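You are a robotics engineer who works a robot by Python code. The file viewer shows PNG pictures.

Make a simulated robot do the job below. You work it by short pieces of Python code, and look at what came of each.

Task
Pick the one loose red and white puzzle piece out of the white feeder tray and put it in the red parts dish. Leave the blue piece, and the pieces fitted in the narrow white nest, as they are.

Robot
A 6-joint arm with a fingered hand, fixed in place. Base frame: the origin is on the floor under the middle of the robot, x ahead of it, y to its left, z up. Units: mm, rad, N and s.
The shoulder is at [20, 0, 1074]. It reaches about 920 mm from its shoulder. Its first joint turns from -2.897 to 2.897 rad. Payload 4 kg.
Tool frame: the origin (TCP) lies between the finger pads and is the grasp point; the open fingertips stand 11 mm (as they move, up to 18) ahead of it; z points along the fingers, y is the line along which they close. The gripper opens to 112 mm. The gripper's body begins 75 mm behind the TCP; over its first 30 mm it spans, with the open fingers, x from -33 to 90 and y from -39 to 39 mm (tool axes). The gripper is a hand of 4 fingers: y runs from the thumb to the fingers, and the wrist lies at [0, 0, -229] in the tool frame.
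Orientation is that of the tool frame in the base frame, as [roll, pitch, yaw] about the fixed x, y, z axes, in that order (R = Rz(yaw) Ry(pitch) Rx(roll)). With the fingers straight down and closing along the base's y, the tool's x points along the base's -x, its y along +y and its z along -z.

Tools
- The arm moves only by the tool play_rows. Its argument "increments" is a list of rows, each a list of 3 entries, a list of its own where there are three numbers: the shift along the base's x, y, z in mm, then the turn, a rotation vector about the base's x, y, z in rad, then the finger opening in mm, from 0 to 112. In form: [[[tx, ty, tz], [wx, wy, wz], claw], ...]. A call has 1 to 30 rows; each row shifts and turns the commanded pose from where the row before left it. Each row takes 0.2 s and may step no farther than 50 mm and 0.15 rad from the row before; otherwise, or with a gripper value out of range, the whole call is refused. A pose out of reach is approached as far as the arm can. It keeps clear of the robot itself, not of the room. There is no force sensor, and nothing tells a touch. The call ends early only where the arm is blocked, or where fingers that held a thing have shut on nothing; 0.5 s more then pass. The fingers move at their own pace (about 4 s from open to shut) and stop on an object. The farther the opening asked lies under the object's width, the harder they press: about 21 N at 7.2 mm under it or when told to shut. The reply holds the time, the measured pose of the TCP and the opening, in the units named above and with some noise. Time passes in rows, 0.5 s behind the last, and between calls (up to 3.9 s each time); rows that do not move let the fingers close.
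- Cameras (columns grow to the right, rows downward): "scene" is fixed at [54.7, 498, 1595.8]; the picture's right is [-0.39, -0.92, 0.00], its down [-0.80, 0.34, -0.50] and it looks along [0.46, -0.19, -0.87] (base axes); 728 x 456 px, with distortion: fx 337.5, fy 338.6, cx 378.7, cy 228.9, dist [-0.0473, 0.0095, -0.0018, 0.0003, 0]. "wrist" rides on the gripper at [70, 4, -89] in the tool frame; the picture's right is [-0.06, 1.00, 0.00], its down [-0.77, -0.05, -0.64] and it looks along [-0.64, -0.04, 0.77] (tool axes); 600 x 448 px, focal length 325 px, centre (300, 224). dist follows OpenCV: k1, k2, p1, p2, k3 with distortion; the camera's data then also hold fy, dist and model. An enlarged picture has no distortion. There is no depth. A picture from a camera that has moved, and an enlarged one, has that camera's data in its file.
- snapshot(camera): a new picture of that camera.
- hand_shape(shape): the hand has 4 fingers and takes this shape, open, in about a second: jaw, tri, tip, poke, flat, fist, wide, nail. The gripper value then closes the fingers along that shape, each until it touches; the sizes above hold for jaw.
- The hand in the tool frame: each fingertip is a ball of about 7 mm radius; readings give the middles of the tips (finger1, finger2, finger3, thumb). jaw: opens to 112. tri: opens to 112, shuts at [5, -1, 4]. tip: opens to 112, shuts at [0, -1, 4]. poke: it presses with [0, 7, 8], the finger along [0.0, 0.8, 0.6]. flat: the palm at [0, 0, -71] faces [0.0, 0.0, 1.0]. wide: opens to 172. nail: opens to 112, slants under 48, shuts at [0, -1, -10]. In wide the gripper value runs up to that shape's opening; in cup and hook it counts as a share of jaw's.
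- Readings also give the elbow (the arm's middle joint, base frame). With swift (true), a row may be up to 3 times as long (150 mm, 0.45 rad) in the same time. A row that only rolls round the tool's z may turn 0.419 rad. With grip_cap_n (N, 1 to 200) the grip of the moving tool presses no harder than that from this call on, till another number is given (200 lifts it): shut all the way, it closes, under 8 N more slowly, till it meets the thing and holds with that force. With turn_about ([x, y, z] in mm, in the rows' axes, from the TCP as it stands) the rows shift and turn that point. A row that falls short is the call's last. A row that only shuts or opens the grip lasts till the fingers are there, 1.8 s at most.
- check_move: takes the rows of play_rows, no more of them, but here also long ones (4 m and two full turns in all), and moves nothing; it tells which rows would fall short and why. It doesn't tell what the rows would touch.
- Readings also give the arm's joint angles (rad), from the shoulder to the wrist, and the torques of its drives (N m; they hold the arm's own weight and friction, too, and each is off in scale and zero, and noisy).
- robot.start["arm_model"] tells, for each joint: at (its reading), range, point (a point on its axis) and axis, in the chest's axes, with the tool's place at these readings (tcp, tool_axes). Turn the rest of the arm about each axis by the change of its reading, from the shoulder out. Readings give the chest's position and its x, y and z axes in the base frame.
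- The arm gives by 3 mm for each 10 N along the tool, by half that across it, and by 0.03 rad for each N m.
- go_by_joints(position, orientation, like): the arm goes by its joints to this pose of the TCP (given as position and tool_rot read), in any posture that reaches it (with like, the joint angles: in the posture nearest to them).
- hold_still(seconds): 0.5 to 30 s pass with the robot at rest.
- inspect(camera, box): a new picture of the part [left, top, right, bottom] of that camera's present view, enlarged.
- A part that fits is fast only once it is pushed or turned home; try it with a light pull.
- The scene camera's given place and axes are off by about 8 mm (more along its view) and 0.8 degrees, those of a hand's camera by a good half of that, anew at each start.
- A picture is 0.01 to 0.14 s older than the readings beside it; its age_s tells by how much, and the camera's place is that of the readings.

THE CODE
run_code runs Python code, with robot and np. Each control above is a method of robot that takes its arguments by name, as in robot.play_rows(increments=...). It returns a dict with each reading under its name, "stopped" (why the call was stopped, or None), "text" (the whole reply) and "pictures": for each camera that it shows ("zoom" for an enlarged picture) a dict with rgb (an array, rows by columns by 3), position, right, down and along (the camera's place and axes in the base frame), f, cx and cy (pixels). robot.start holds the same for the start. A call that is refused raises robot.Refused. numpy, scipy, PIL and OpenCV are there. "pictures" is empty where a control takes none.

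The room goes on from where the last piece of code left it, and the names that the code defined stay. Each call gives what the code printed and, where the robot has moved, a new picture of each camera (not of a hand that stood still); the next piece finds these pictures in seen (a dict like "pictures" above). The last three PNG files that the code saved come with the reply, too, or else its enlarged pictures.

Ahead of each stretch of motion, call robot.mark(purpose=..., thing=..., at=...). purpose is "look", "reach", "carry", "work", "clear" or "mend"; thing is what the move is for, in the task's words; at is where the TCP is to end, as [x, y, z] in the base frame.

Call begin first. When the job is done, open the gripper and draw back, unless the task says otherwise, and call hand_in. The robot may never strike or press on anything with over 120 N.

Request:
begin()

```text
The code runs in /workdir/runs/start0.
clock: 0.0
position: [276.6, 289.1, 1188.2]
tool_rot: [-3.141, -0.001, -3.141]
opening: 111.9
shape: jaw
fingertips: [[18.2, 61.9, 5.0], [-0.2, 62.0, 5.0], [-19.3, 62.1, 5.0], [-0.1, -63.7, 3.0]]
joint angles: [-0.845, 0.124, 0.0, 1.695, 0.0, 1.323, -0.726]
joint torques: [-0.05, -11.53, -0.61, -8.62, -0.2, 0.02, 0.0]
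elbow: [74.9, 63.7, 1454.9]
chest position: [-1.4, 0.8, 1073.3]
chest axes: [[1.0, 0.0, 0.0], [0.0, 1.0, 0.0], [0.0, 0.0, 1.0]]
at 0 s; pictures: scene, wrist
```

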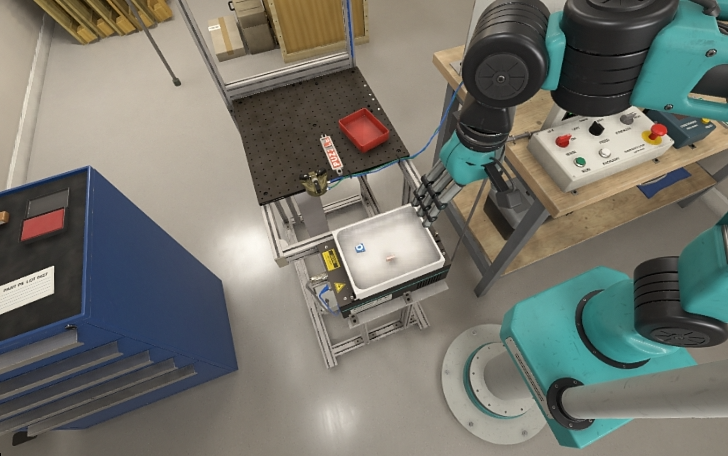

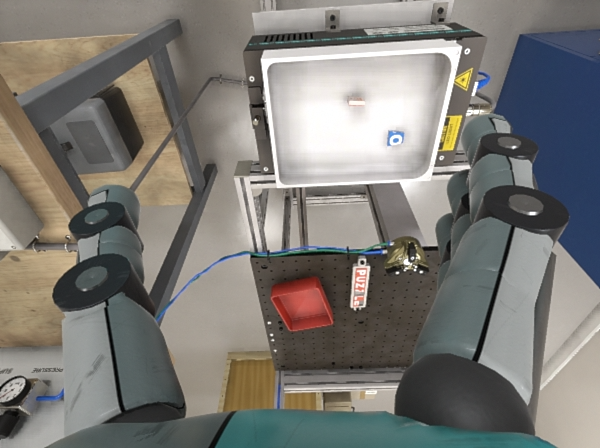

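```python
print(robot.start.keys())
for k,v in robot.start['pictures'].items():
    print(k,{a:b for a,b in v.items() if a!='rgb'})
print(robot.start['arm_model'])
z1=robot.inspect(camera='scene',box=[320,195,460,305])
z2=robot.inspect(camera='wrist',box=[320,70,420,160])
z3=robot.inspect(camera='scene',box=[295,95,415,200])
for z in (z1,z2,z3):
    print(z['text']); print({a:b for a,b in z['pictures']['zoom'].items() if a!='rgb'})
```

```text
dict_keys(['stopped', 'text', 'clock', 'position', 'tool_rot', 'opening', 'shape', 'fingertips', 'joint angles', 'joint torques', 'elbow', 'chest position', 'chest axes', 'pictures', 'arm_model'])
scene {'position': array([  54.7,  498. , 1595.8]), 'right': array([-0.3904, -0.9206,  0.    ]), 'down': array([-0.799 ,  0.3388, -0.4968]), 'along': array([ 0.4574, -0.194 , -0.8678]), 'f': 337.5, 'cx': 378.7, 'cy': 228.9, 'fy': 338.6, 'dist': array([-0.0473,  0.0095, -0.0018,  0.0003,  0.    ]), 'model': 'radial', 'age_s': 0.072}
wrist {'position': array([ 206.6,  292.5, 1278.2]), 'right': array([6.43e-02, 9.98e-01, 5.00e-04]), 'down': array([ 0.7645, -0.0496,  0.6427]), 'along': array([ 0.6414, -0.041 , -0.7661]), 'f': 324.6, 'cx': 300.0, 'cy': 224.0, 'age_s': 0.047}
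{'at': [-0.84474, 0.12374, 0.0, 1.69419, -0.00017, 1.32383, -0.72588], 'range': [[-2.86234, 2.86234], [-1.46608, 2.05949], [0.0, 0.0], [0.03491, 2.56563], [-1.46608, 1.46608], [-2.00713, 2.00713], [-3.00197, 3.00197]], 'point': [[20.0, 0.0, -164.7], [20.0, 0.0, 0.0], [29.5, 10.8, 115.6], [76.4, 63.5, 380.9], [226.6, 232.7, 362.3], [276.5, 289.0, 343.3], [276.5, 289.0, 273.3]], 'axis': [[0.0, 0.0, -1.0], [-0.7478, 0.664, 0.0], [0.0, 0.0, 0.0], [-0.7478, 0.664, 0.0], [-0.1624, -0.1829, -0.9696], [-0.7479, 0.6638, 0.0001], [-0.0001, 0.0, -1.0]], 'slides': [False, False, False, False, False, False, False], 'tcp': [276.5, 289.0, 114.6], 'tool_axes': [[-1.0, 0.0, 0.0001], [0.0, 1.0, 0.0], [-0.0001, 0.0, -1.0]]}
4.11 times; it has an f, cx and cy of its own
{'position': array([  54.7,  498. , 1595.8]), 'right': array([-0.3904, -0.9206,  0.    ]), 'down': array([-0.799 ,  0.3388, -0.4968]), 'along': array([ 0.4574, -0.194 , -0.8678]), 'f': 1388.6, 'cx': 317.0, 'cy': 139.0, 'age_s': 0.072}
4.98 times; it has an f, cx and cy of its own
{'position': array([ 206.6,  292.5, 1278.2]), 'right': array([6.43e-02, 9.98e-01, 5.00e-04]), 'down': array([ 0.7645, -0.0496,  0.6427]), 'along': array([ 0.6414, -0.041 , -0.7661]), 'f': 1615.7, 'cx': -48.4, 'cy': 766.6, 'age_s': 0.047}
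4.29 times; it has an f, cx and cy of its own
{'position': array([  54.7,  498. , 1595.8]), 'right': array([-0.3904, -0.9206,  0.    ]), 'down': array([-0.799 ,  0.3388, -0.4968]), 'along': array([ 0.4574, -0.194 , -0.8678]), 'f': 1447.8, 'cx': 466.7, 'cy': 576.8, 'age_s': 0.072}
at 0 s; pictures: 002_zoom.png, 003_zoom.png, 004_zoom.png
```

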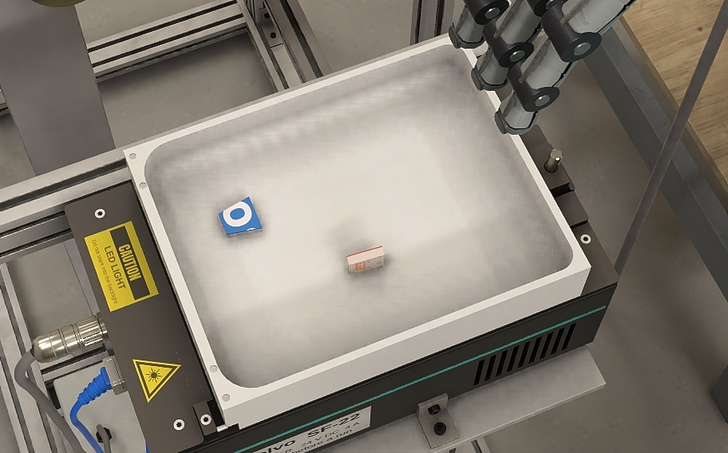

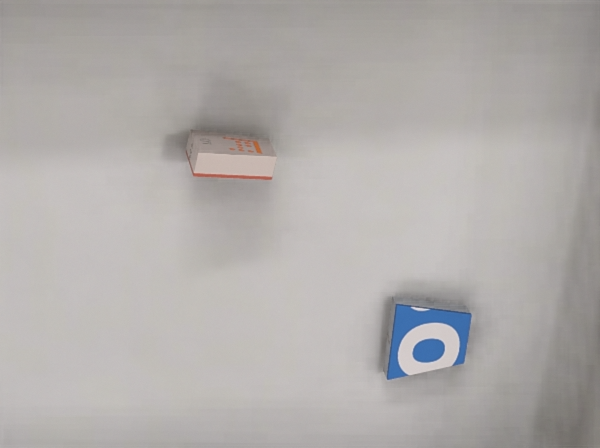

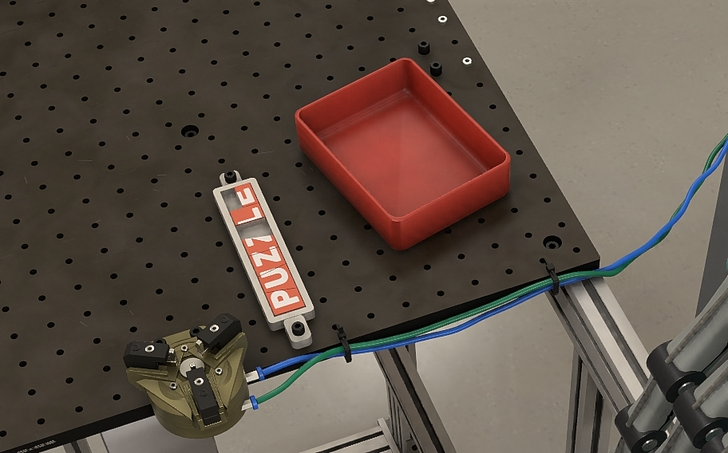

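```python
import cv2
from PIL import Image
Z={}
Z['s_tray']=z1['pictures']['zoom'];Z['w_p']=z2['pictures']['zoom'];Z['s_dish']=z3['pictures']['zoom']
a=robot.inspect(camera='scene',box=[372,247,410,271]);Z['s_piece']=a['pictures']['zoom']
b=robot.inspect(camera='wrist',box=[338,87,376,115]);Z['w_piece']=b['pictures']['zoom']
c=robot.inspect(camera='wrist',box=[255,245,385,345]);Z['w_dish']=c['pictures']['zoom']
for z in (a,b,c):
    print(z['text']); print({k:v for k,v in z['pictures']['zoom'].items() if k in('f','cx','cy')})
```

```text
14.46 times; it has an f, cx and cy of its own
{'f': 4881.7, 'cx': 185.7, 'cy': -207.6}
15.79 times; it has an f, cx and cy of its own
{'f': 5124.9, 'cx': -600.0, 'cy': 2166.1}
4.48 times; it has an f, cx and cy of its own
{'f': 1454.1, 'cx': 210.4, 'cy': -94.1}
at 0 s; pictures: 005_zoom.png, 006_zoom.png, 007_zoom.png
```

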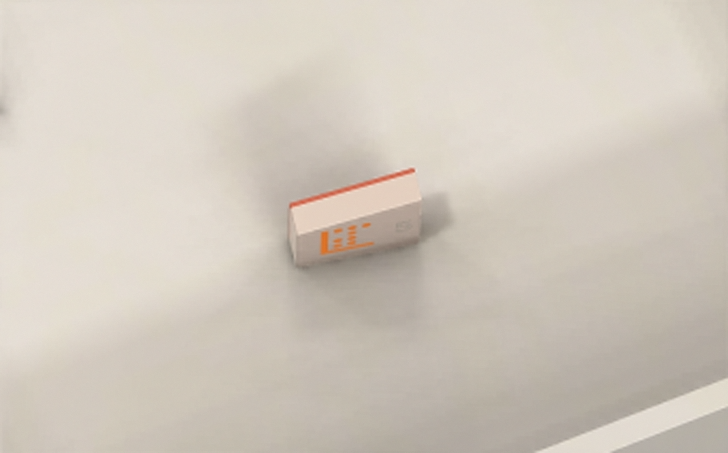

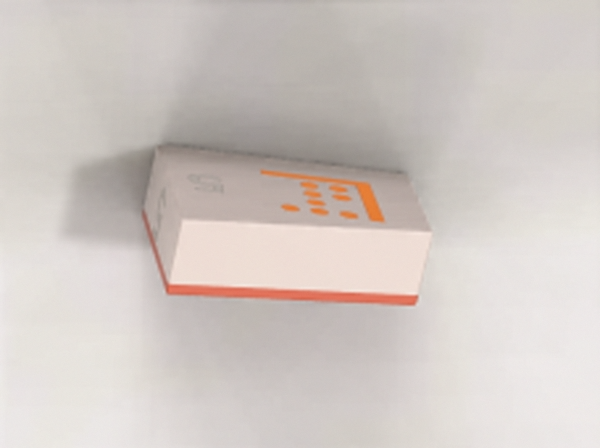

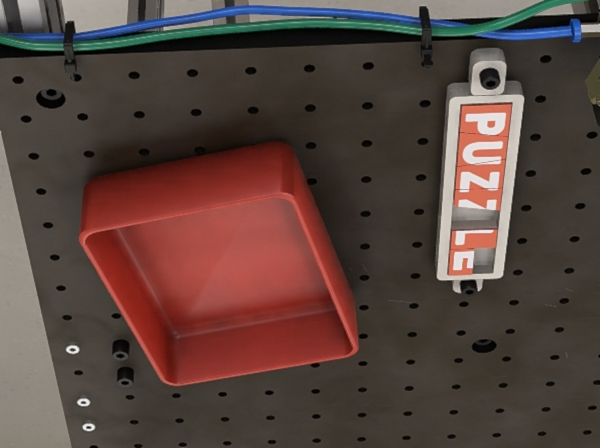

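```python
np.set_printoptions(precision=1,suppress=True)
def ray(c,uv):
    d=np.array(c['along'])+np.array(c['right'])*(uv[0]-c['cx'])/c['f']+np.array(c['down'])*(uv[1]-c['cy'])/c.get('fy',c['f'])
    return np.array(c['position'],float),d/np.linalg.norm(d)
def tri(*obs):
    A=np.zeros((3,3));b=np.zeros(3);rs=[ray(c,uv) for c,uv in obs]
    for p,d in rs:
        M=np.eye(3)-np.outer(d,d);A+=M;b+=M@p
    X=np.linalg.solve(A,b)
    return X,[round(float(np.linalg.norm(np.cross(X-p,d))),1) for p,d in rs]
def onz(c,uv,z):
    p,d=ray(c,uv);return p+d*(z-p[2])/d[2]
def proj(c,X):
    v=np.array(X)-c['position'];z=v@c['along']
    return np.array([c['cx']+c['f']*(v@c['right'])/z,c['cy']+c.get('fy',c['f'])*(v@c['down'])/z])
pairs={'red+y':('s_piece',(289,205),'w_piece',(417,304)),'red-y':('s_piece',(414,169),'w_piece',(167,294)),
'wh+y':('s_piece',(298,235),'w_piece',(432,231)),'wh-y':('s_piece',(420,198),'w_piece',(181,220)),
'bot+y':('s_piece',(299,266),'w_piece',(408,172)),'bot-y':('s_piece',(419,238),'w_piece',(158,146)),
'blueO':('s_tray',(238,214),'w_p',(429,350)),
'screw1':('s_dish',(298,327),'w_dish',(490,79)),'screw2':('s_dish',(230,175),'w_dish',(468,288)),
'hole1':('s_dish',(552,242),'w_dish',(51,97)),'hole2':('s_dish',(190,131),'w_dish',(484,346)),
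'dishA':('s_dish',(397,220),'w_dish',(292,196)),'dishB':('s_dish',(509,157),'w_dish',(82,237)),
'dishC':('s_dish',(408,59),'w_dish',(168,384)),'dishD':('s_dish',(297,113),'w_dish',(356,353)),
'wh1':('s_dish',(467,61),'w_dish',(72,349)),'wh2':('s_dish',(443,19),'w_dish',(83,402))}
for k,(a,ua,b,ub) in pairs.items(): print(k,*tri((Z[a],ua),(Z[b],ub)))
d=robot.inspect(camera='wrist',box=[240,20,490,205]);Z['w_tray']=d['pictures']['zoom']
```

```text
red+y [345.8 357.7 904.9] [1.3, 1.3]
red-y [341.5 338.7 911.1] [1.4, 1.4]
wh+y [340.7 358.4 904.8] [1.3, 1.3]
wh-y [336.8 339.6 910.1] [1.2, 1.2]
bot+y [340.1 358.3 894. ] [1.2, 1.2]
bot-y [336.2 339.5 896.4] [1.3, 1.3]
blueO [396.  401.6 896.8] [0.2, 0.2]
screw1 [620.4 370.9 899.8] [3.9, 3.9]
screw2 [762.6 369.3 894.4] [5.1, 5.1]
hole1 [621.4 201.1 899.7] [5.7, 5.7]
hole2 [819.2 380.3 887.6] [5.2, 5.2]
dishA [653.8 292.4 926. ] [5.2, 5.2]
dishB [679.2 206.9 922.3] [6.2, 6.2]
dishC [792.7 231.5 918.7] [6.4, 6.4]
dishD [772.9 316.8 919.1] [5.9, 5.9]
wh1 [804.2 183.9 891.5] [7.0, 7.0]
wh2 [851.3 183.  891. ] [7.4, 7.4]
at 0 s; pictures: 008_zoom.png
```

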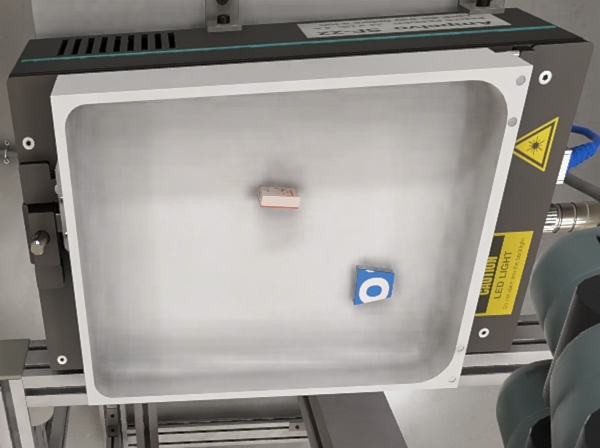

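```python
def face(c,b1,b2,tops,z0):
    B1=onz(c,b1,z0);B2=onz(c,b2,z0);u=(B1-B2)/np.linalg.norm(B1-B2);n=np.cross(u,[0,0,1])
    print('bottom',B1,B2,'len',np.linalg.norm(B1-B2),'normal ang',np.degrees(np.arctan2(n[1],n[0])))
    for t in tops:
        p,d=ray(c,t);X=p+d*((B1-p)@n)/(d@n);print('  top',X,'s',(X-B2)@u,'h',X[2]-z0)
face(Z['w_piece'],(408,172),(158,146),[(432,231),(181,220)],894)
face(Z['s_piece'],(299,266),(419,238),[(298,235),(420,198)],894)
tp={'c_far+y':((124,150),(458,388)),'c_near+y':((222,415),(532,67)),'c_near-y':((590,265),(51,96)),
's1':((133,156),(452,379)),'s2':((143,185),(461,349)),'s3':((214,368),(512,121)),'s4':((226,397),(521,80)),
'k1':((100,213),(484,333)),'k2':((179,424),(545,77)),'k3':((586,239),(28,143))}
for k,(ua,ub) in tp.items(): print(k,*tri((Z['s_tray'],ua),(Z['w_tray'],ub)))
```

```text
bottom [341.4 358.5 894. ] [338.4 340.1 894. ] len 18.721831401742982 normal ang -9.464448598991497
  top [341.4 358.4 906.4] s 18.577702849164815 h 12.357625696030027
  top [338.3 339.9 909.5] s -0.12813309621946675 h 15.506710177593277
bottom [338.8 358.2 894. ] [335.8 338.9 894. ] len 19.548409829878064 normal ang -8.729347509492197
  top [338.9 358.6 905.9] s 19.95615871883943 h 11.853822743881665
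  top [335.9 339.3 909.1] s 0.48938955206178997 h 15.083994897890307
c_far+y [447.6 448.8 916.7] [0.7, 0.7]
c_near+y [289.7 453.  905.4] [2.6, 2.6]
c_near-y [281.7 248.6 931.7] [2.9, 2.9]
s1 [443.  445.2 914.7] [0.8, 0.8]
s2 [423.6 446.2 915.4] [0.3, 0.3]
s3 [311.2 447.8 911.1] [0.9, 0.9]
s4 [294.7 447.7 910.7] [1.2, 1.2]
k1 [435.3 472.3 879.8] [0.3, 0.3]
k2 [302.8 473.7 875.1] [1.2, 1.2]
k3 [306.8 231.7 902.1] [3.2, 3.2]
at 0 s; pictures: none, as the robot has not moved
```

```python
a=robot.inspect(camera='scene',box=[385,60,565,290]);Z['s_rod']=a['pictures']['zoom']
b=robot.inspect(camera='wrist',box=[90,50,290,210]);Z['w_rod']=b['pictures']['zoom']
c=robot.inspect(camera='wrist',box=[0,225,290,448]);Z['w_cab']=c['pictures']['zoom']
```

```text
at 0 s; pictures: 009_zoom.png, 010_zoom.png, 011_zoom.png
```

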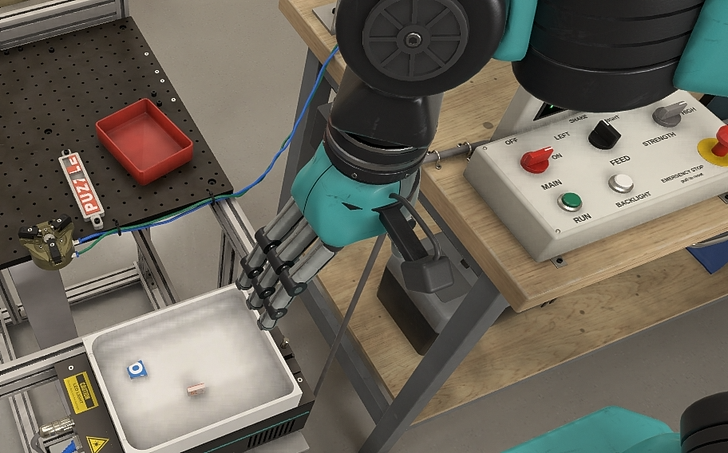

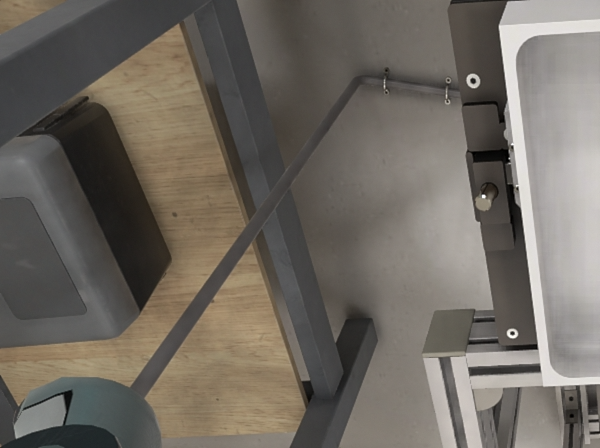

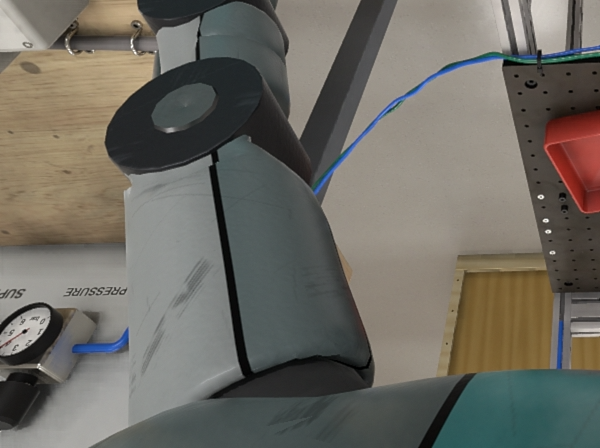

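```python
from scipy.spatial.transform import Rotation as Ro
from scipy.optimize import least_squares
def Rof(r): return Ro.from_euler('xyz',r['tool_rot']).as_matrix()
R0=Rof(robot.start)
for k in Z:
    if k.startswith('w_'): Z[k]['R']=R0; Z[k]['pose']=0
OBS={}
for k,(a,ua,b,ub) in pairs.items(): OBS[k]=[(a,ua),(b,ub)]
for k,(ua,ub) in tp.items(): OBS[k]=[('s_tray',ua),('w_tray',ub)]
groups=[['c_far+y','c_near+y','c_near-y','s1','s2','s3','s4'],['k1','k2','k3'],['hole1','hole2'],['screw1','screw2'],['dishA','dishB','dishC','dishD'],['bot+y','bot-y'],['wh1','wh2']]
soft={'dishA':3,'dishB':3,'dishC':3,'dishD':3,'c_far+y':2,'c_near+y':3,'c_near-y':2,'screw1':2,'screw2':2}
def corr(c,name,x):
    c=dict(c)
    if name.startswith('s_'): dp=x[0:3];dR=Ro.from_rotvec(x[3:6]).as_matrix()
    else:
        e=x[12+6*c['pose']:18+6*c['pose']]
        dp=c['R']@x[6:9]+e[:3];dR=Ro.from_rotvec(c['R']@x[9:12]+e[3:]).as_matrix()
    c['position']=c['position']+dp
    for a in('right','down','along'): c[a]=dR@c[a]
    return c
def BA(npose):
    names=list(OBS);n0=12+6*npose
    x0=np.concatenate([np.zeros(n0)]+[tri(*[(Z[a],u) for a,u in OBS[k]])[0] for k in names])
    sig=np.array([5]*3+[.01]*3+[3]*3+[.006]*3+([.4]*3+[.001]*3)*npose)
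    used={a for k in names for a,u in OBS[k]}
    def res(x):
        C={a:corr(Z[a],a,x) for a in used};P=dict(zip(names,x[n0:].reshape(-1,3)))
        r=[x[:n0]/sig]
        for k in names:
            for a,u in OBS[k]: r.append((proj(C[a],P[k])-u)/(max(1.0,Z[a]['f']/1800)*soft.get(k,1)))
        for g in groups:
            z=np.array([P[k][2] for k in g]);r.append((z-z.mean())/0.4)
        return np.concatenate(r)
    s=least_squares(res,x0,x_scale='jac',loss='soft_l1',f_scale=2)
    sd=np.sqrt(np.diag(np.linalg.inv(s.jac.T@s.jac)))
    print('cost',s.cost,'scene',s.x[:3],s.x[3:6]*1000,'wrist',s.x[6:9],s.x[9:12]*1000,'sd',sd[6:9],sd[9:12]*1000)
    P=dict(zip(names,s.x[n0:].reshape(-1,3)))
    for k,e in zip(names,sd[n0:].reshape(-1,3)): print(k,P[k],e)
    return s.x,P
X,P=BA(1)
```

```text
cost 6.779834636702429 scene [ 0.7  0.8 -0.2] [9.7 1.  7.9] wrist [ 0.2 -0.3 -0.1] [4.2 0.8 2.3] sd [2.8 2.8 2.9] [5.1 4.4 5.4]
red+y [359.5 361.4 870.6] [4.5 3.7 8. ]
red-y [355.7 341.  875.1] [4.5 3.7 8. ]
wh+y [353.7 362.2 870.8] [4.4 3.7 8. ]
wh-y [350.4 342.  874.4] [4.4 3.7 8. ]
bot+y [353.1 362.  859.3] [4.5 3.7 8.2]
bot-y [349.8 341.9 859.3] [4.4 3.7 8.2]
blueO [411.7 408.2 864.4] [5.1 3.9 8.1]
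screw1 [653.  376.1 864. ] [9.  4.4 9. ]
screw2 [797.7 374.2 864. ] [11.4  4.9  9. ]
hole1 [661.9 191.9 855.5] [9.2 5.3 9.2]
hole2 [859.2 386.1 855.5] [12.4  5.2  9.2]
dishA [691.  292.1 890. ] [9.9 4.7 8.8]
dishB [713.6 201.4 890. ] [10.3  5.4  8.8]
dishC [829.1 228.8 890. ] [12.4  5.5  8.8]
dishD [808.7 318.9 890. ] [11.9  5.   8.8]
wh1 [844.6 177.9 858.6] [12.6  5.9  9.5]
wh2 [893.5 177.3 858.6] [13.5  6.1  9.5]
c_far+y [465.3 458.  887.2] [5.8 4.2 7.6]
c_near+y [295.4 459.8 887.2] [4.1 4.  7.6]
c_near-y [294.2 241.9 887.2] [3.9 4.1 7.6]
s1 [459.3 453.9 887.2] [5.7 4.1 7.6]
s2 [439.1 455.  887.3] [5.4 4.1 7.6]
s3 [318.9 455.7 887.2] [4.1 3.9 7.6]
s4 [301.4 455.6 887.2] [4.  3.9 7.6]
k1 [451.3 482.6 849.8] [5.7 4.4 8.3]
k2 [309.9 482.8 849.8] [4.2 4.2 8.3]
k3 [323.6 222.1 849.8] [4.3 4.4 8.3]
at 0 s; pictures: none, as the robot has not moved
```

```python
def Rtool(yaz,lean=0,laz=0):
    a=np.radians(yaz);y=np.array([np.cos(a),np.sin(a),0]);z=np.array([0,0,-1.]);R=np.column_stack([np.cross(y,z),y,z])
    l=np.radians(laz);return Ro.from_rotvec(np.radians(lean)*np.array([np.sin(l),-np.cos(l),0])).as_matrix()@R
def prof(n,ramp=3):
    v=np.array([min(1,(i+1)/(ramp+1),(n-i)/(ramp+1)) for i in range(n)]);return v/v.sum()
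def line(p0,Ra,p1,Rb,n,claw,ramp=3):
    w=Ro.from_matrix(Rb@Ra.T).as_rotvec();d=np.array(p1)-np.array(p0)
    return [[(d*s).tolist(),(w*s).tolist(),claw] for s in prof(n,ramp)]
pc=np.array(robot.start['position']);Rc=R0
p1=np.array([355,352,955.]);R1=Rtool(-9.5)
rows=line(pc,Rc,p1,R1,16,24)
print(robot.check_move(increments=rows)['text'])
robot.mark(purpose='reach',thing='loose red and white puzzle piece',at=[355,352,872])
r=robot.hand_shape(shape='tip');print(r['text'])
r=robot.play_rows(increments=rows);print(r['text']);pc=p1;Rc=R1;r1=r
```

```text
every row is in reach
fingertips at the last pose, as now bent (base frame): [[419.0, 360.0, 951.0], [416.0, 341.0, 951.0], [413.0, 322.0, 951.0], [291.0, 362.0, 953.0]]
clock: 0.9
position: [276.6, 289.1, 1188.2]
tool_rot: [-3.141, -0.001, -3.141]
opening: 111.9
shape: tip
fingertips: [[19.0, 84.9, -9.0], [-0.2, 62.0, 5.0], [-19.3, 84.6, -9.1], [-0.1, -63.7, 3.0]]
joint angles: [-0.845, 0.124, 0.0, 1.695, 0.0, 1.323, -0.726]
joint torques: [-0.11, -11.76, -0.72, -8.66, -0.2, 0.01, -0.01]
elbow: [73.8, 63.2, 1454.0]
chest position: [-1.4, 0.8, 1073.3]
chest axes: [[1.0, 0.0, 0.0], [0.0, 1.0, 0.0], [0.0, 0.0, 1.0]]
clock: 4.5
position: [355.0, 352.7, 956.3]
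tool_rot: [3.141, 0.002, 1.405]
opening: 24.0
shape: tip
fingertips: [[19.3, 82.7, -7.2], [-0.1, 17.8, 4.8], [-18.8, 83.6, -7.2], [0.0, -19.8, 3.1]]
joint angles: [-0.812, 0.595, 0.0, 1.778, 0.002, 0.77, 0.976]
joint torques: [-0.04, -19.51, -0.61, -6.9, -0.31, -0.09, -0.05]
elbow: [190.4, 180.4, 1373.0]
joints allow a turn about the tool's z of: [1.92, -3.84]
chest position: [-1.4, 0.7, 1073.3]
chest axes: [[1.0, 0.0, 0.0], [0.0, 1.0, 0.0001], [0.0, -0.0001, 1.0]]
at 4 s; pictures: scene, wrist
```

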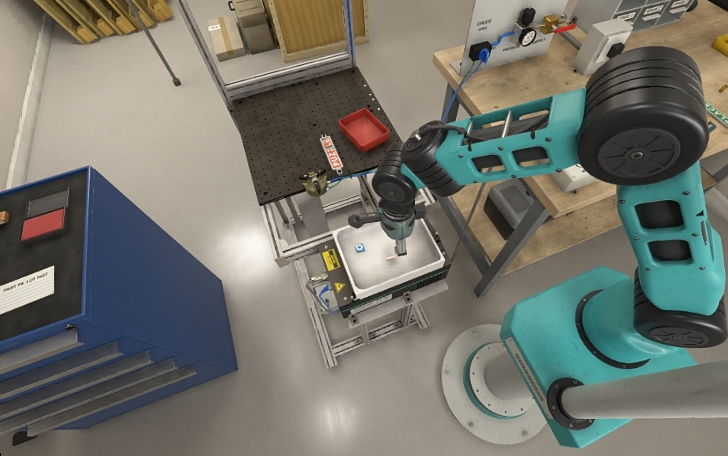

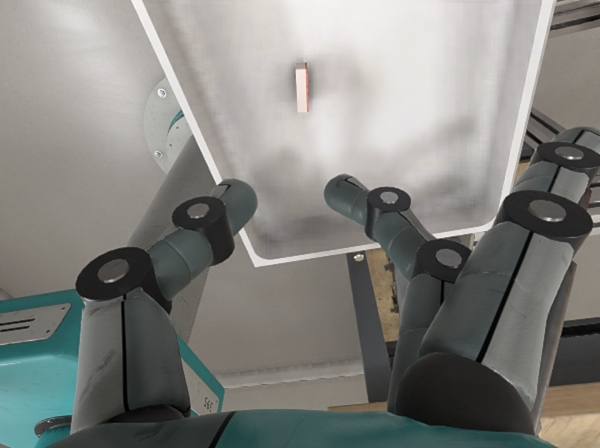

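```python
def zoom(name,cam,box,r=None,pose=None):
    a=robot.inspect(camera=cam,box=box);Z[name]=a['pictures']['zoom']
    if cam=='wrist': Z[name]['R']=Rof(r);Z[name]['pose']=pose
    print(name,{k:(np.round(v,4).tolist() if k!='model' else v) for k,v in Z[name].items() if k!='rgb'})
zoom('w_piece1','wrist',[258,54,348,121],r1,1)
zoom('w_tips1','wrist',[200,150,400,300],r1,1)
zoom('s_tray1','scene',[320,195,460,305])
for k in ['red+y','red-y','wh+y','wh-y','bot+y','bot-y']: print(k,proj(corr(Z['w_piece1'],'w_',np.r_[X[:18],np.zeros(6)]),P[k]))
for k in ['k3','c_near-y']: print(k,proj(corr(Z['w_tips1'],'w_',np.r_[X[:18],np.zeros(6)]),P[k]))
```

```text
w_piece1 {'position': [369.7, 419.0, 1044.5], 'right': [0.9744, -0.2249, 0.0002], 'down': [-0.1724, -0.7466, 0.6426], 'along': [-0.1444, -0.6262, -0.7662], 'f': 2163.9, 'cx': 280.0, 'cy': 1134.0, 'age_s': 0.034, 'R': [[0.165, 0.9863, 0.0003], [0.9863, -0.165, -0.0021], [-0.002, 0.0006, -1.0]], 'pose': 1}
w_tips1 {'position': [369.7, 419.0, 1044.5], 'right': [0.9744, -0.2249, 0.0002], 'down': [-0.1724, -0.7466, 0.6426], 'along': [-0.1444, -0.6262, -0.7662], 'f': 969.4, 'cx': 300.0, 'cy': 221.0, 'age_s': 0.034, 'R': [[0.165, 0.9863, 0.0003], [0.9863, -0.165, -0.0021], [-0.002, 0.0006, -1.0]], 'pose': 1}
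s_tray1 {'position': [54.7, 498.0, 1595.8], 'right': [-0.3904, -0.9206, 0.0], 'down': [-0.799, 0.3388, -0.4968], 'along': [0.4574, -0.194, -0.8678], 'f': 1388.6, 'cx': 317.0, 'cy': 139.0, 'age_s': 0.058}
red+y [332.4 289.1]
red-y [340.8 559.6]
wh+y [259.2 296.9]
wh-y [275.8 558.3]
bot+y [254.  253.1]
bot-y [270.7 487.3]
k3 [303.2 325.4]
c_near-y [170.7 398.5]
at 4 s; pictures: 016_zoom.png, 017_zoom.png, 018_zoom.png
```

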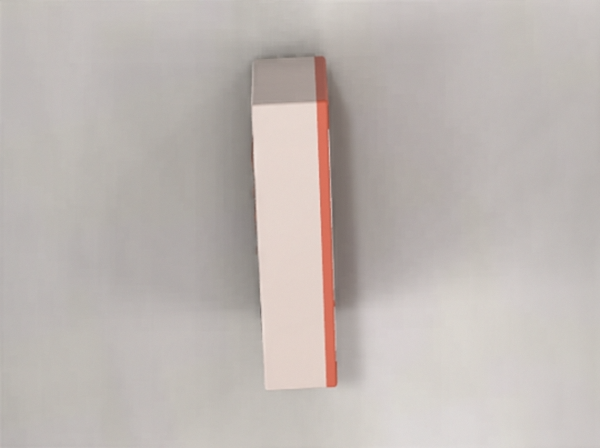

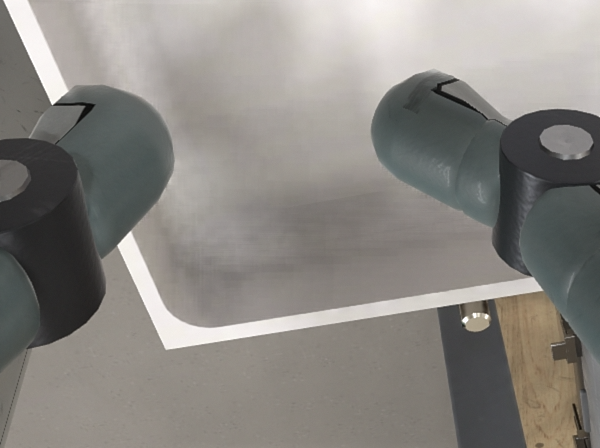

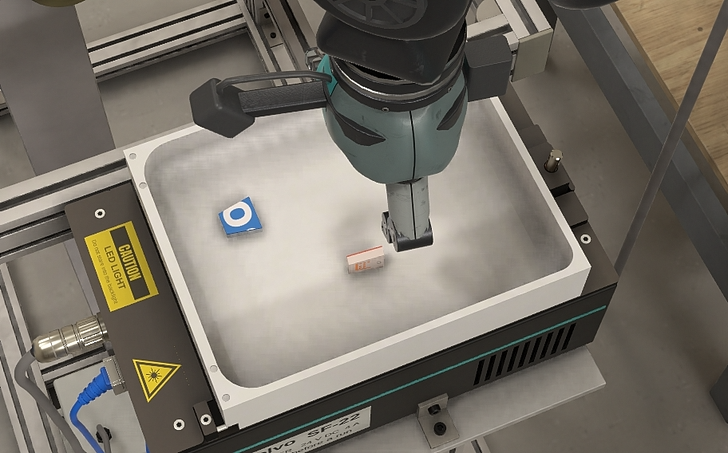

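```python
for k,u in {'red+y':(328,101),'red-y':(337,386),'wh+y':(252,105),'wh-y':(265,389),'bot+y':(252,58)}.items(): OBS[k].append(('w_piece1',u))
OBS['c_near-y'].append(('w_tips1',(166,349)))
OBS['pin']=[('s_tray',(557,154)),('w_tray',(37,248)),('w_tips1',(477,322))];soft['pin']=2
X,P=BA(2)
for k in OBS:
    print(k,[(a,np.round(proj(corr(Z[a],a,X),P[k])-u,1).tolist()) for a,u in OBS[k]])
for k in ['red+y','red-y','wh+y','wh-y','bot+y','c_near-y']:
    print(k,'wrist only',*tri(*[(Z[a],u) for a,u in OBS[k] if a[0]=='w']))
for t in r1['fingertips']: print(proj(Z['w_tips1'],np.array(r1['position'])+Rof(r1)@np.array(t)))
zoom('w_far1','wrist',[340,0,600,260],r1,1)
```

```text
cost 12.301214182698072 scene [-1.   5.6  4.8] [15.8 -1.7 11.2] wrist [-3.2  3.9  1.6] [ 0.4 -0.8 -0.1] sd [1.4 1.4 2.9] [3.9 3.8 5.2]
red+y [366.1 368.7 862.1] [0.9 0.9 4.1]
red-y [362.4 348.1 866.1] [0.9 0.8 3.9]
wh+y [360.3 369.7 861.9] [0.9 0.9 4. ]
wh-y [356.5 349.2 866.2] [0.9 0.8 3.9]
bot+y [360.2 369.9 848.6] [0.9 0.9 4.1]
bot-y [356.8 349.2 848.7] [0.9 0.8 4.1]
blueO [419.5 416.9 855.1] [1.4 1.2 4.4]
screw1 [666.5 384.8 854.3] [4.1 2.  5.7]
screw2 [814.7 383.3 854.2] [5.4 2.7 5.7]
hole1 [675.7 196.8 845.2] [3.9 2.3 5.8]
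hole2 [878.1 395.7 845.2] [5.8 2.9 5.8]
dishA [705.5 299.  880.4] [5.2 2.3 6.1]
dishB [728.4 206.5 880.4] [5.4 2.8 6.1]
dishC [846.7 234.7 880.4] [6.6 3.2 6.1]
dishD [826.1 326.7 880.4] [6.4 2.8 6.1]
wh1 [863.3 182.8 847.8] [6.4 3.3 6.5]
wh2 [913.4 182.3 847.8] [6.9 3.5 6.5]
c_far+y [474.2 467.7 878.4] [1.8 1.6 3.8]
c_near+y [300.7 469.  878.4] [1.7 1.6 3.8]
c_near-y [299.9 247.2 878.4] [1.2 1.1 3.8]
s1 [468.  463.6 878.4] [1.5 1.4 3.8]
s2 [447.5 464.6 878.5] [1.5 1.3 3.8]
s3 [324.6 465.  878.4] [1.3 1.2 3.8]
s4 [306.8 464.8 878.5] [1.3 1.3 3.8]
k1 [459.9 493.  840.3] [1.8 1.6 4.2]
k2 [315.5 492.8 840.3] [1.5 1.5 4.2]
k3 [329.8 227.2 840.3] [1.3 1.1 4.2]
pin [376.9 227.1 866.7] [1.  1.3 3.8]
red+y [('s_piece', [0.9, -3.3]), ('w_piece', [-1.5, 0.5]), ('w_piece1', [-0.4, -0.3])]
red-y [('s_piece', [-0.5, -2.5]), ('w_piece', [-0.3, -0.9]), ('w_piece1', [-0.1, -0.1])]
wh+y [('s_piece', [0.2, -1.1]), ('w_piece', [0.0, -0.5]), ('w_piece1', [-0.0, -0.0])]
wh-y [('s_piece', [1.7, 0.3]), ('w_piece', [1.8, -1.1]), ('w_piece1', [0.3, 0.1])]
bot+y [('s_piece', [-1.9, 1.5]), ('w_piece', [1.0, -0.0]), ('w_piece1', [0.2, 0.3])]
bot-y [('s_piece', [-0.5, 2.6]), ('w_piece', [-0.6, 0.9])]
blueO [('s_tray', [-0.1, -0.3]), ('w_p', [-0.0, -0.2])]
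screw1 [('s_dish', [-0.9, 1.0]), ('w_dish', [-0.7, 0.3])]
screw2 [('s_dish', [0.6, 0.5]), ('w_dish', [0.3, 0.6])]
hole1 [('s_dish', [0.1, 0.9]), ('w_dish', [-0.1, 0.6])]
hole2 [('s_dish', [-0.2, -0.1]), ('w_dish', [-0.1, -0.2])]
dishA [('s_dish', [-1.7, 0.7]), ('w_dish', [-1.1, -0.1])]
dishB [('s_dish', [0.6, 0.7]), ('w_dish', [0.2, 0.7])]
dishC [('s_dish', [0.6, -0.2]), ('w_dish', [0.4, 0.0])]
dishD [('s_dish', [-0.1, 0.7]), ('w_dish', [-0.2, 0.5])]
wh1 [('s_dish', [0.4, -0.3]), ('w_dish', [0.3, -0.1])]
wh2 [('s_dish', [0.1, -0.3]), ('w_dish', [0.1, -0.2])]
c_far+y [('s_tray', [-0.8, 0.1]), ('w_tray', [-0.8, -0.4])]
c_near+y [('s_tray', [0.6, -4.7]), ('w_tray', [1.5, -2.1])]
c_near-y [('s_tray', [-0.0, 1.0]), ('w_tray', [0.3, 1.0]), ('w_tips1', [-0.2, 0.5])]
s1 [('s_tray', [0.1, 0.1]), ('w_tray', [0.1, 0.1])]
s2 [('s_tray', [-0.4, -0.1]), ('w_tray', [-0.3, -0.4])]
s3 [('s_tray', [0.3, 0.5]), ('w_tray', [0.1, 0.5])]
s4 [('s_tray', [-0.0, 0.4]), ('w_tray', [-0.1, 0.2])]
k1 [('s_tray', [-0.1, 0.0]), ('w_tray', [-0.1, -0.0])]
k2 [('s_tray', [0.1, 0.4]), ('w_tray', [-0.0, 0.3])]
k3 [('s_tray', [0.3, -0.5]), ('w_tray', [0.4, -0.3])]
pin [('s_tray', [-0.6, 0.3]), ('w_tray', [-0.5, 0.2]), ('w_tips1', [-0.1, 0.0])]
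red+y wrist only [364.3 368.4 854.2] [2.5, 2.5]
red-y wrist only [360.4 347.  858.8] [2.4, 2.4]
wh+y wrist only [358.2 369.4 854.4] [2.7, 2.7]
wh-y wrist only [354.3 348.1 859. ] [2.6, 2.6]
bot+y wrist only [358.2 369.6 840.5] [2.7, 2.7]
c_near-y wrist only [295.6 243.9 874.2] [2.1, 2.1]
[1181.8   20.2]
[455.6 149.1]
[1021.5  309.9]
[137.3 172.6]
w_far1 {'position': [369.7, 419.0, 1044.5], 'right': [0.9744, -0.2249, 0.0002], 'down': [-0.1724, -0.7466, 0.6426], 'along': [-0.1444, -0.6262, -0.7662], 'f': 559.3, 'cx': 83.1, 'cy': 386.0, 'age_s': 0.034, 'R': [[0.165, 0.9863, 0.0003], [0.9863, -0.165, -0.0021], [-0.002, 0.0006, -1.0]], 'pose': 1}
at 4 s; pictures: 019_zoom.png
```

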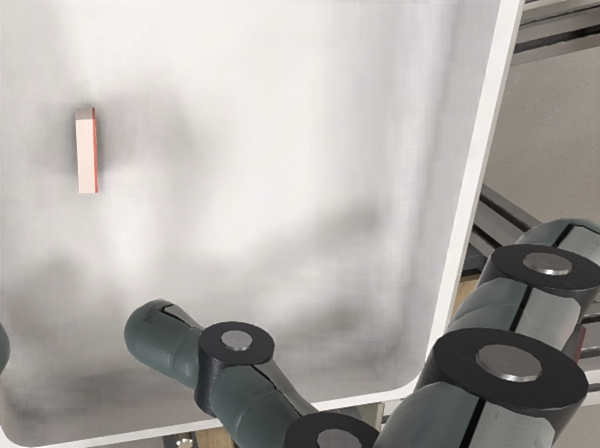

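```python
from PIL import ImageDraw
Z['w_full0']=dict(robot.start['pictures']['wrist']);Z['w_full0']['R']=R0;Z['w_full0']['pose']=0
def ball(c,C,rad):
    v=C-c['position'];D=np.linalg.norm(v);v/=D;a=np.cross(v,[0.3,0.5,0.1]);a/=np.linalg.norm(a);b=np.cross(v,a);s=rad/D
    return [proj(c,c['position']+100*(v*np.sqrt(1-s*s)+s*(a*np.cos(t)+b*np.sin(t)))) for t in np.linspace(0,2*np.pi,60)]
def over(name,r,X,scale=1,crop=None,rad=7):
    c=corr(Z[name],name,X);im=Image.fromarray(Z[name]['rgb']);im=im.resize((im.width*scale,im.height*scale),Image.BICUBIC);d=ImageDraw.Draw(im)
    for t in r['fingertips']:
        C=np.array(r['position'])+Rof(r)@np.array(t)
        d.line([tuple(p*scale) for p in ball(c,C,rad)],fill=(255,0,0))
    return im.crop([v*scale for v in crop]) if crop else im
over('w_tips1',r1,X,2,[0,30,600,300]).save('o1.png')
over('w_full0',robot.start,X,3,[50,90,560,270]).save('o2.png')
A=over('s_tray',robot.start,X,4,[430,0,600,150]);B=over('s_tray1',r1,X,4,[330,150,500,300])
im=Image.new('RGB',(1360,600));im.paste(A,(0,0));im.paste(B,(680,0));im.save('o3.png')
```

```text
at 4 s; pictures: o1.png, o2.png, o3.png
```

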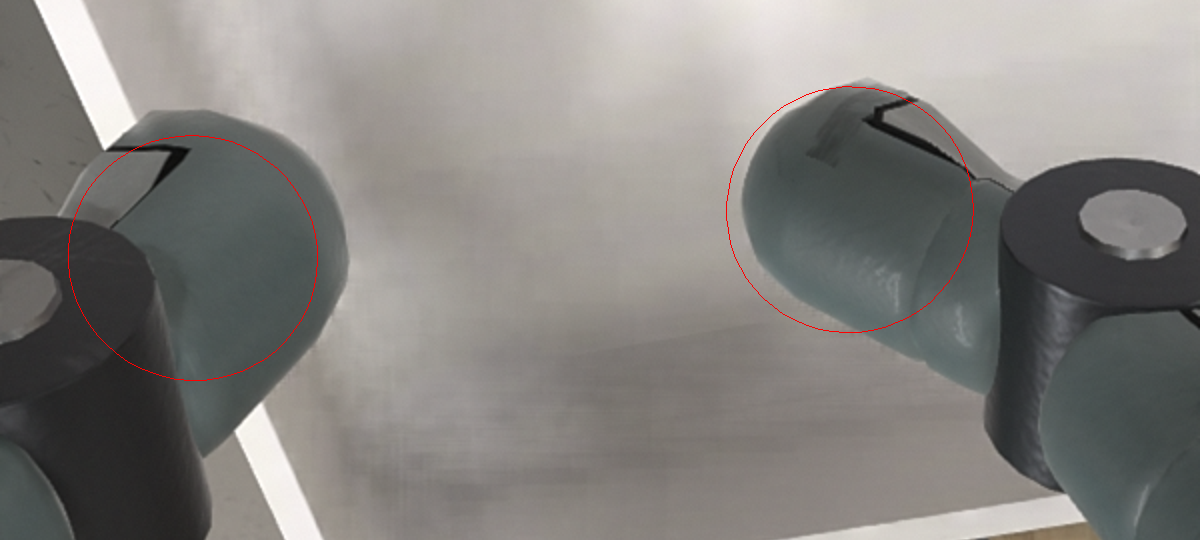

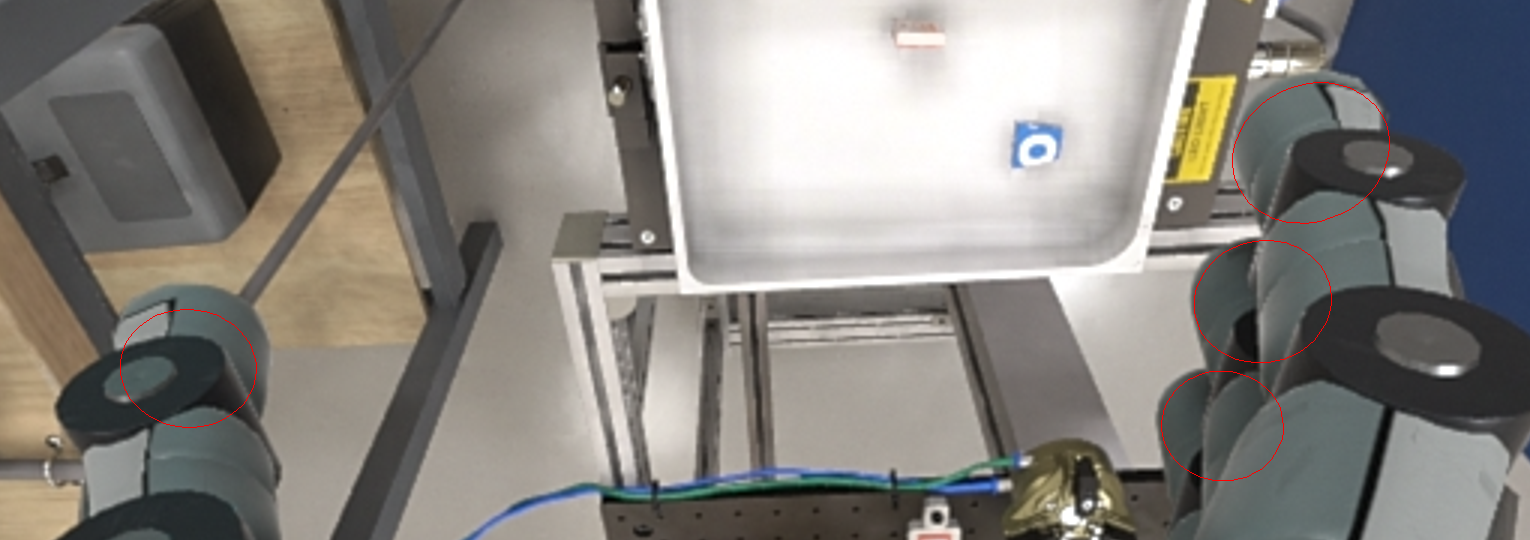

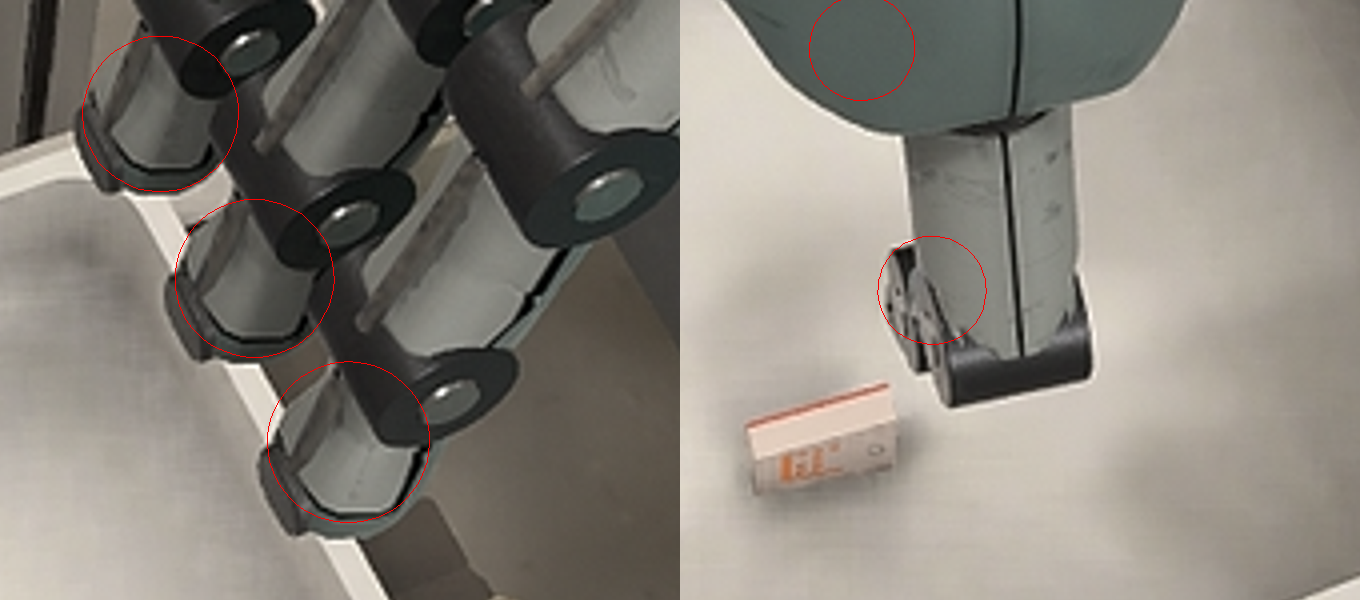

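```python
c=corr(Z['w_far1'],'w_',X)
print('rim inner',onz(c,(500,0),878.4),onz(c,(424,370),878.4),'foot',onz(c,(440,50),849),onz(c,(398,330),849))
def rows_from(poses,claws):
    out=[]
    for (pa,Ra),(pb,Rb),cl in zip(poses[:-1],poses[1:],claws):
        out.append([(np.array(pb)-pa).tolist(),Ro.from_matrix(Rb@Ra.T).as_rotvec().tolist(),cl])
    return out
def slerp(Ra,Rb,s): return Ro.from_rotvec(s*Ro.from_matrix(Rb@Ra.T).as_rotvec()).as_matrix()@Ra
p2=np.array([361.0,358.3,884.]);R2=Rtool(-10.3)
print('finger1 tip',p2+R2@np.array([19,84,-7]))
assert onz(c,(460,200),878.4)[0]>462
r=robot.play_rows(increments=line(pc,Rc,p2,R2,7,17,2));print(r['text']);pc=p2;Rc=R2;r2=r
zoom('w_piece2','wrist',[220,110,380,230],r2,2)
```

```text
rim inner [468.3 377.2 878.4] [468.3 259.4 878.4] foot [470.7 361.  849. ] [471.4 256.6 849. ]
finger1 tip [447. 362. 891.]
clock: 6.3
position: [360.0, 357.8, 885.0]
tool_rot: [-3.141, 0.001, 1.387]
opening: 17.2
shape: tip
fingertips: [[19.2, 79.8, -5.0], [-0.6, 14.6, 4.3], [-18.9, 80.0, -4.9], [-0.3, -16.2, 4.1]]
joint angles: [-0.812, 0.737, 0.0, 1.784, 0.002, 0.621, 0.993]
joint torques: [0.0, -20.29, -0.64, -6.13, -0.18, -0.09, -0.01]
elbow: [221.9, 207.9, 1335.1]
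joints allow a turn about the tool's z of: [1.92, -3.84]
chest position: [-1.4, 0.8, 1073.3]
chest axes: [[1.0, 0.0, 0.0], [0.0, 1.0, 0.0], [0.0, 0.0, 1.0]]
w_piece2 {'position': [377.6, 425.2, 973.6], 'right': [0.97, -0.2429, 0.0005], 'down': [-0.1864, -0.7432, 0.6425], 'along': [-0.1557, -0.6234, -0.7663], 'f': 1211.8, 'cx': 300.0, 'cy': 425.6, 'age_s': 0.052, 'R': [[0.1828, 0.9832, -0.0008], [0.9832, -0.1828, -0.0009], [-0.001, -0.0006, -1.0]], 'pose': 2}
at 6 s; pictures: scene, wrist, 021_zoom.png
```

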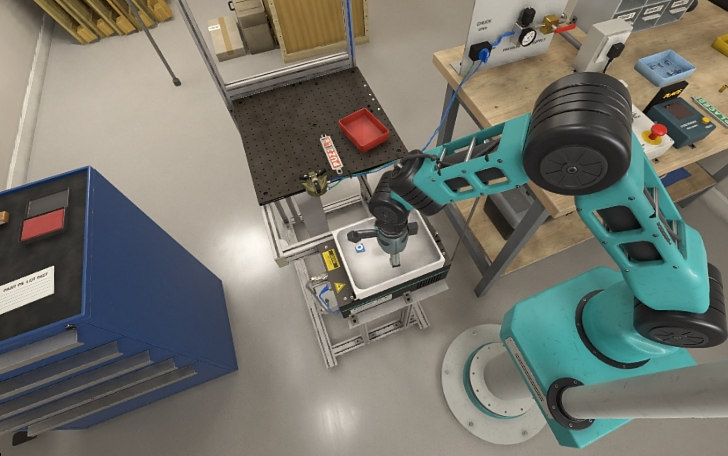

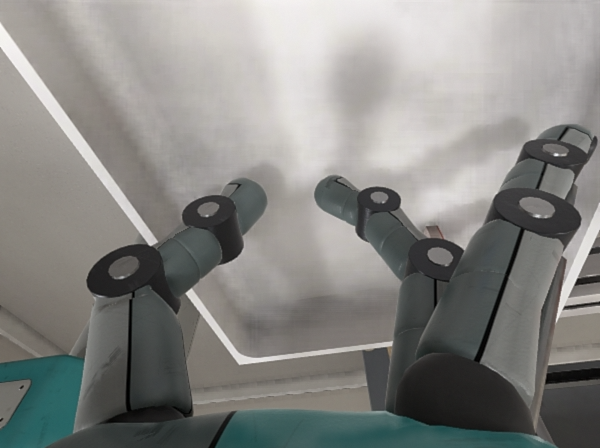

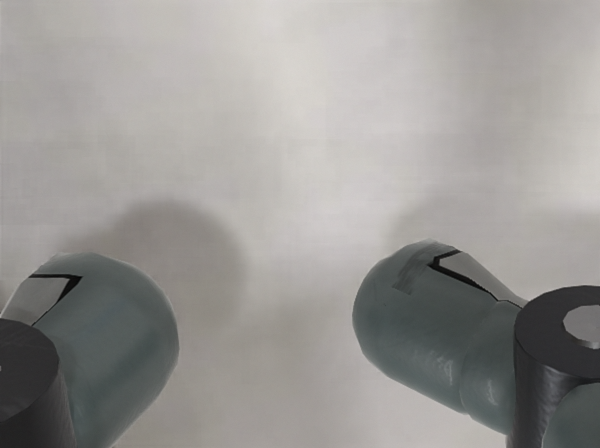

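```python
zoom('w_new2','wrist',[390,195,480,262],r2,2)
zoom('s_tray2','scene',[320,195,460,305])
s=robot.snapshot(camera='wrist');Z['w_full2']=dict(s['pictures']['wrist']);Z['w_full2']['R']=Rof(r2);Z['w_full2']['pose']=2
zoom('s_dish2','scene',[295,95,415,200])
c=corr(Z['w_full2'],'w_',X)
print(onz(c,(432,226),849.5), proj(c,[361.3,358.9,857]))
```

```text
w_new2 {'position': [377.6, 425.2, 973.6], 'right': [0.97, -0.2429, 0.0005], 'down': [-0.1864, -0.7432, 0.6425], 'along': [-0.1557, -0.6234, -0.7663], 'f': 2163.9, 'cx': -600.0, 'cy': 194.0, 'age_s': 0.052, 'R': [[0.1828, 0.9832, -0.0008], [0.9832, -0.1828, -0.0009], [-0.001, -0.0006, -1.0]], 'pose': 2}
s_tray2 {'position': [54.7, 498.0, 1595.8], 'right': [-0.3904, -0.9206, 0.0], 'down': [-0.799, 0.3388, -0.4968], 'along': [0.4574, -0.194, -0.8678], 'f': 1388.6, 'cx': 317.0, 'cy': 139.0, 'age_s': 0.076}
s_dish2 {'position': [54.7, 498.0, 1595.8], 'right': [-0.3904, -0.9206, 0.0], 'down': [-0.799, 0.3388, -0.4968], 'along': [0.4574, -0.194, -0.8678], 'f': 1447.8, 'cx': 466.7, 'cy': 576.8, 'age_s': 0.076}
[ 337.5 1172.9  849.5] [193.4 146.3]
at 6 s; pictures: 023_zoom.png, 024_zoom.png, 026_zoom.png
```

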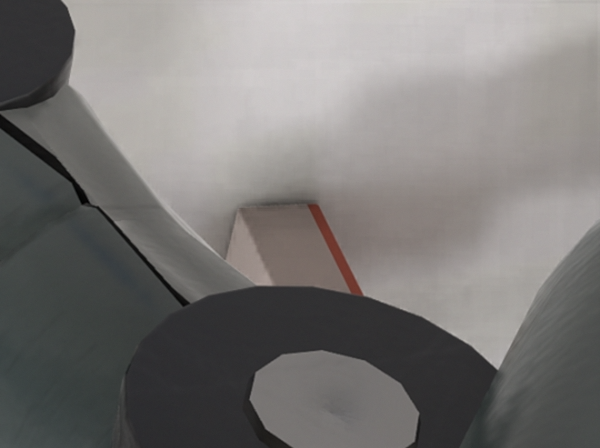

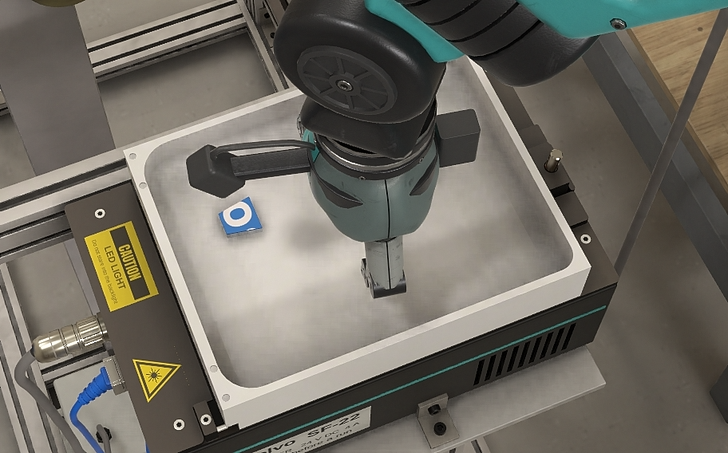

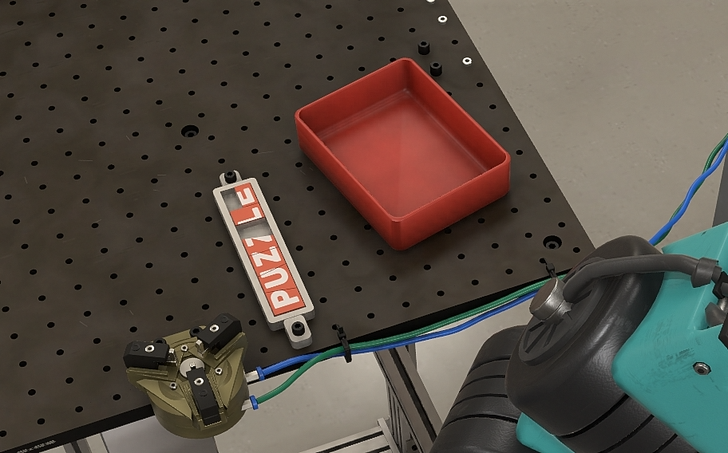

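```python
XC=np.r_[X[:12],np.zeros(120)]
c=corr(Z['w_new2'],'w_',XC);zf=848.7
A=onz(c,(238,208),zf);B=onz(c,(317,204),zf);Cc=onz(c,(226,259),zf)
print(A,B,Cc,'thick',np.linalg.norm(A-B),'az',np.degrees(np.arctan2(*(B-A)[[1,0]])),'long az',np.degrees(np.arctan2(*(A-Cc)[[1,0]]))-90)
c2=corr(Z['w_full2'],'w_',XC);print('corner check',proj(c2,P['c_near-y']))
for az in(-10,-15,-20):
    R=Rtool(az);print(az,(A+B)/2-10.4*R[:,0])
im=Z['w_new2']['rgb'][170:320,190:390].astype(float);im=np.clip((im-50)*1.9,0,255).astype(np.uint8)
Image.fromarray(im).resize((1000,750),Image.BICUBIC).save('n1.png')
zoom('w_cor2','wrist',[200,320,290,387],r2,2);Image.fromarray(Z['w_cor2']['rgb']).save('n2.png')
```

```text
[416.2 304.4 848.7] [421.9 303.4 848.7] [415.3 299.3 848.7] thick 5.816294404138095 az -10.197073955366022 long az -10.05852618252925
corner check [239.1 365.7]
-10 [417.2 293.6 848.7]
-15 [416.4 293.8 848.7]
-20 [415.5 294.1 848.7]
w_cor2 {'position': [377.6, 425.2, 973.6], 'right': [0.97, -0.2429, 0.0005], 'down': [-0.1864, -0.7432, 0.6425], 'along': [-0.1557, -0.6234, -0.7663], 'f': 2163.9, 'cx': 666.7, 'cy': -639.3, 'age_s': 0.052, 'R': [[0.1828, 0.9832, -0.0008], [0.9832, -0.1828, -0.0009], [-0.001, -0.0006, -1.0]], 'pose': 2}
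at 6 s; pictures: n1.png, n2.png
```

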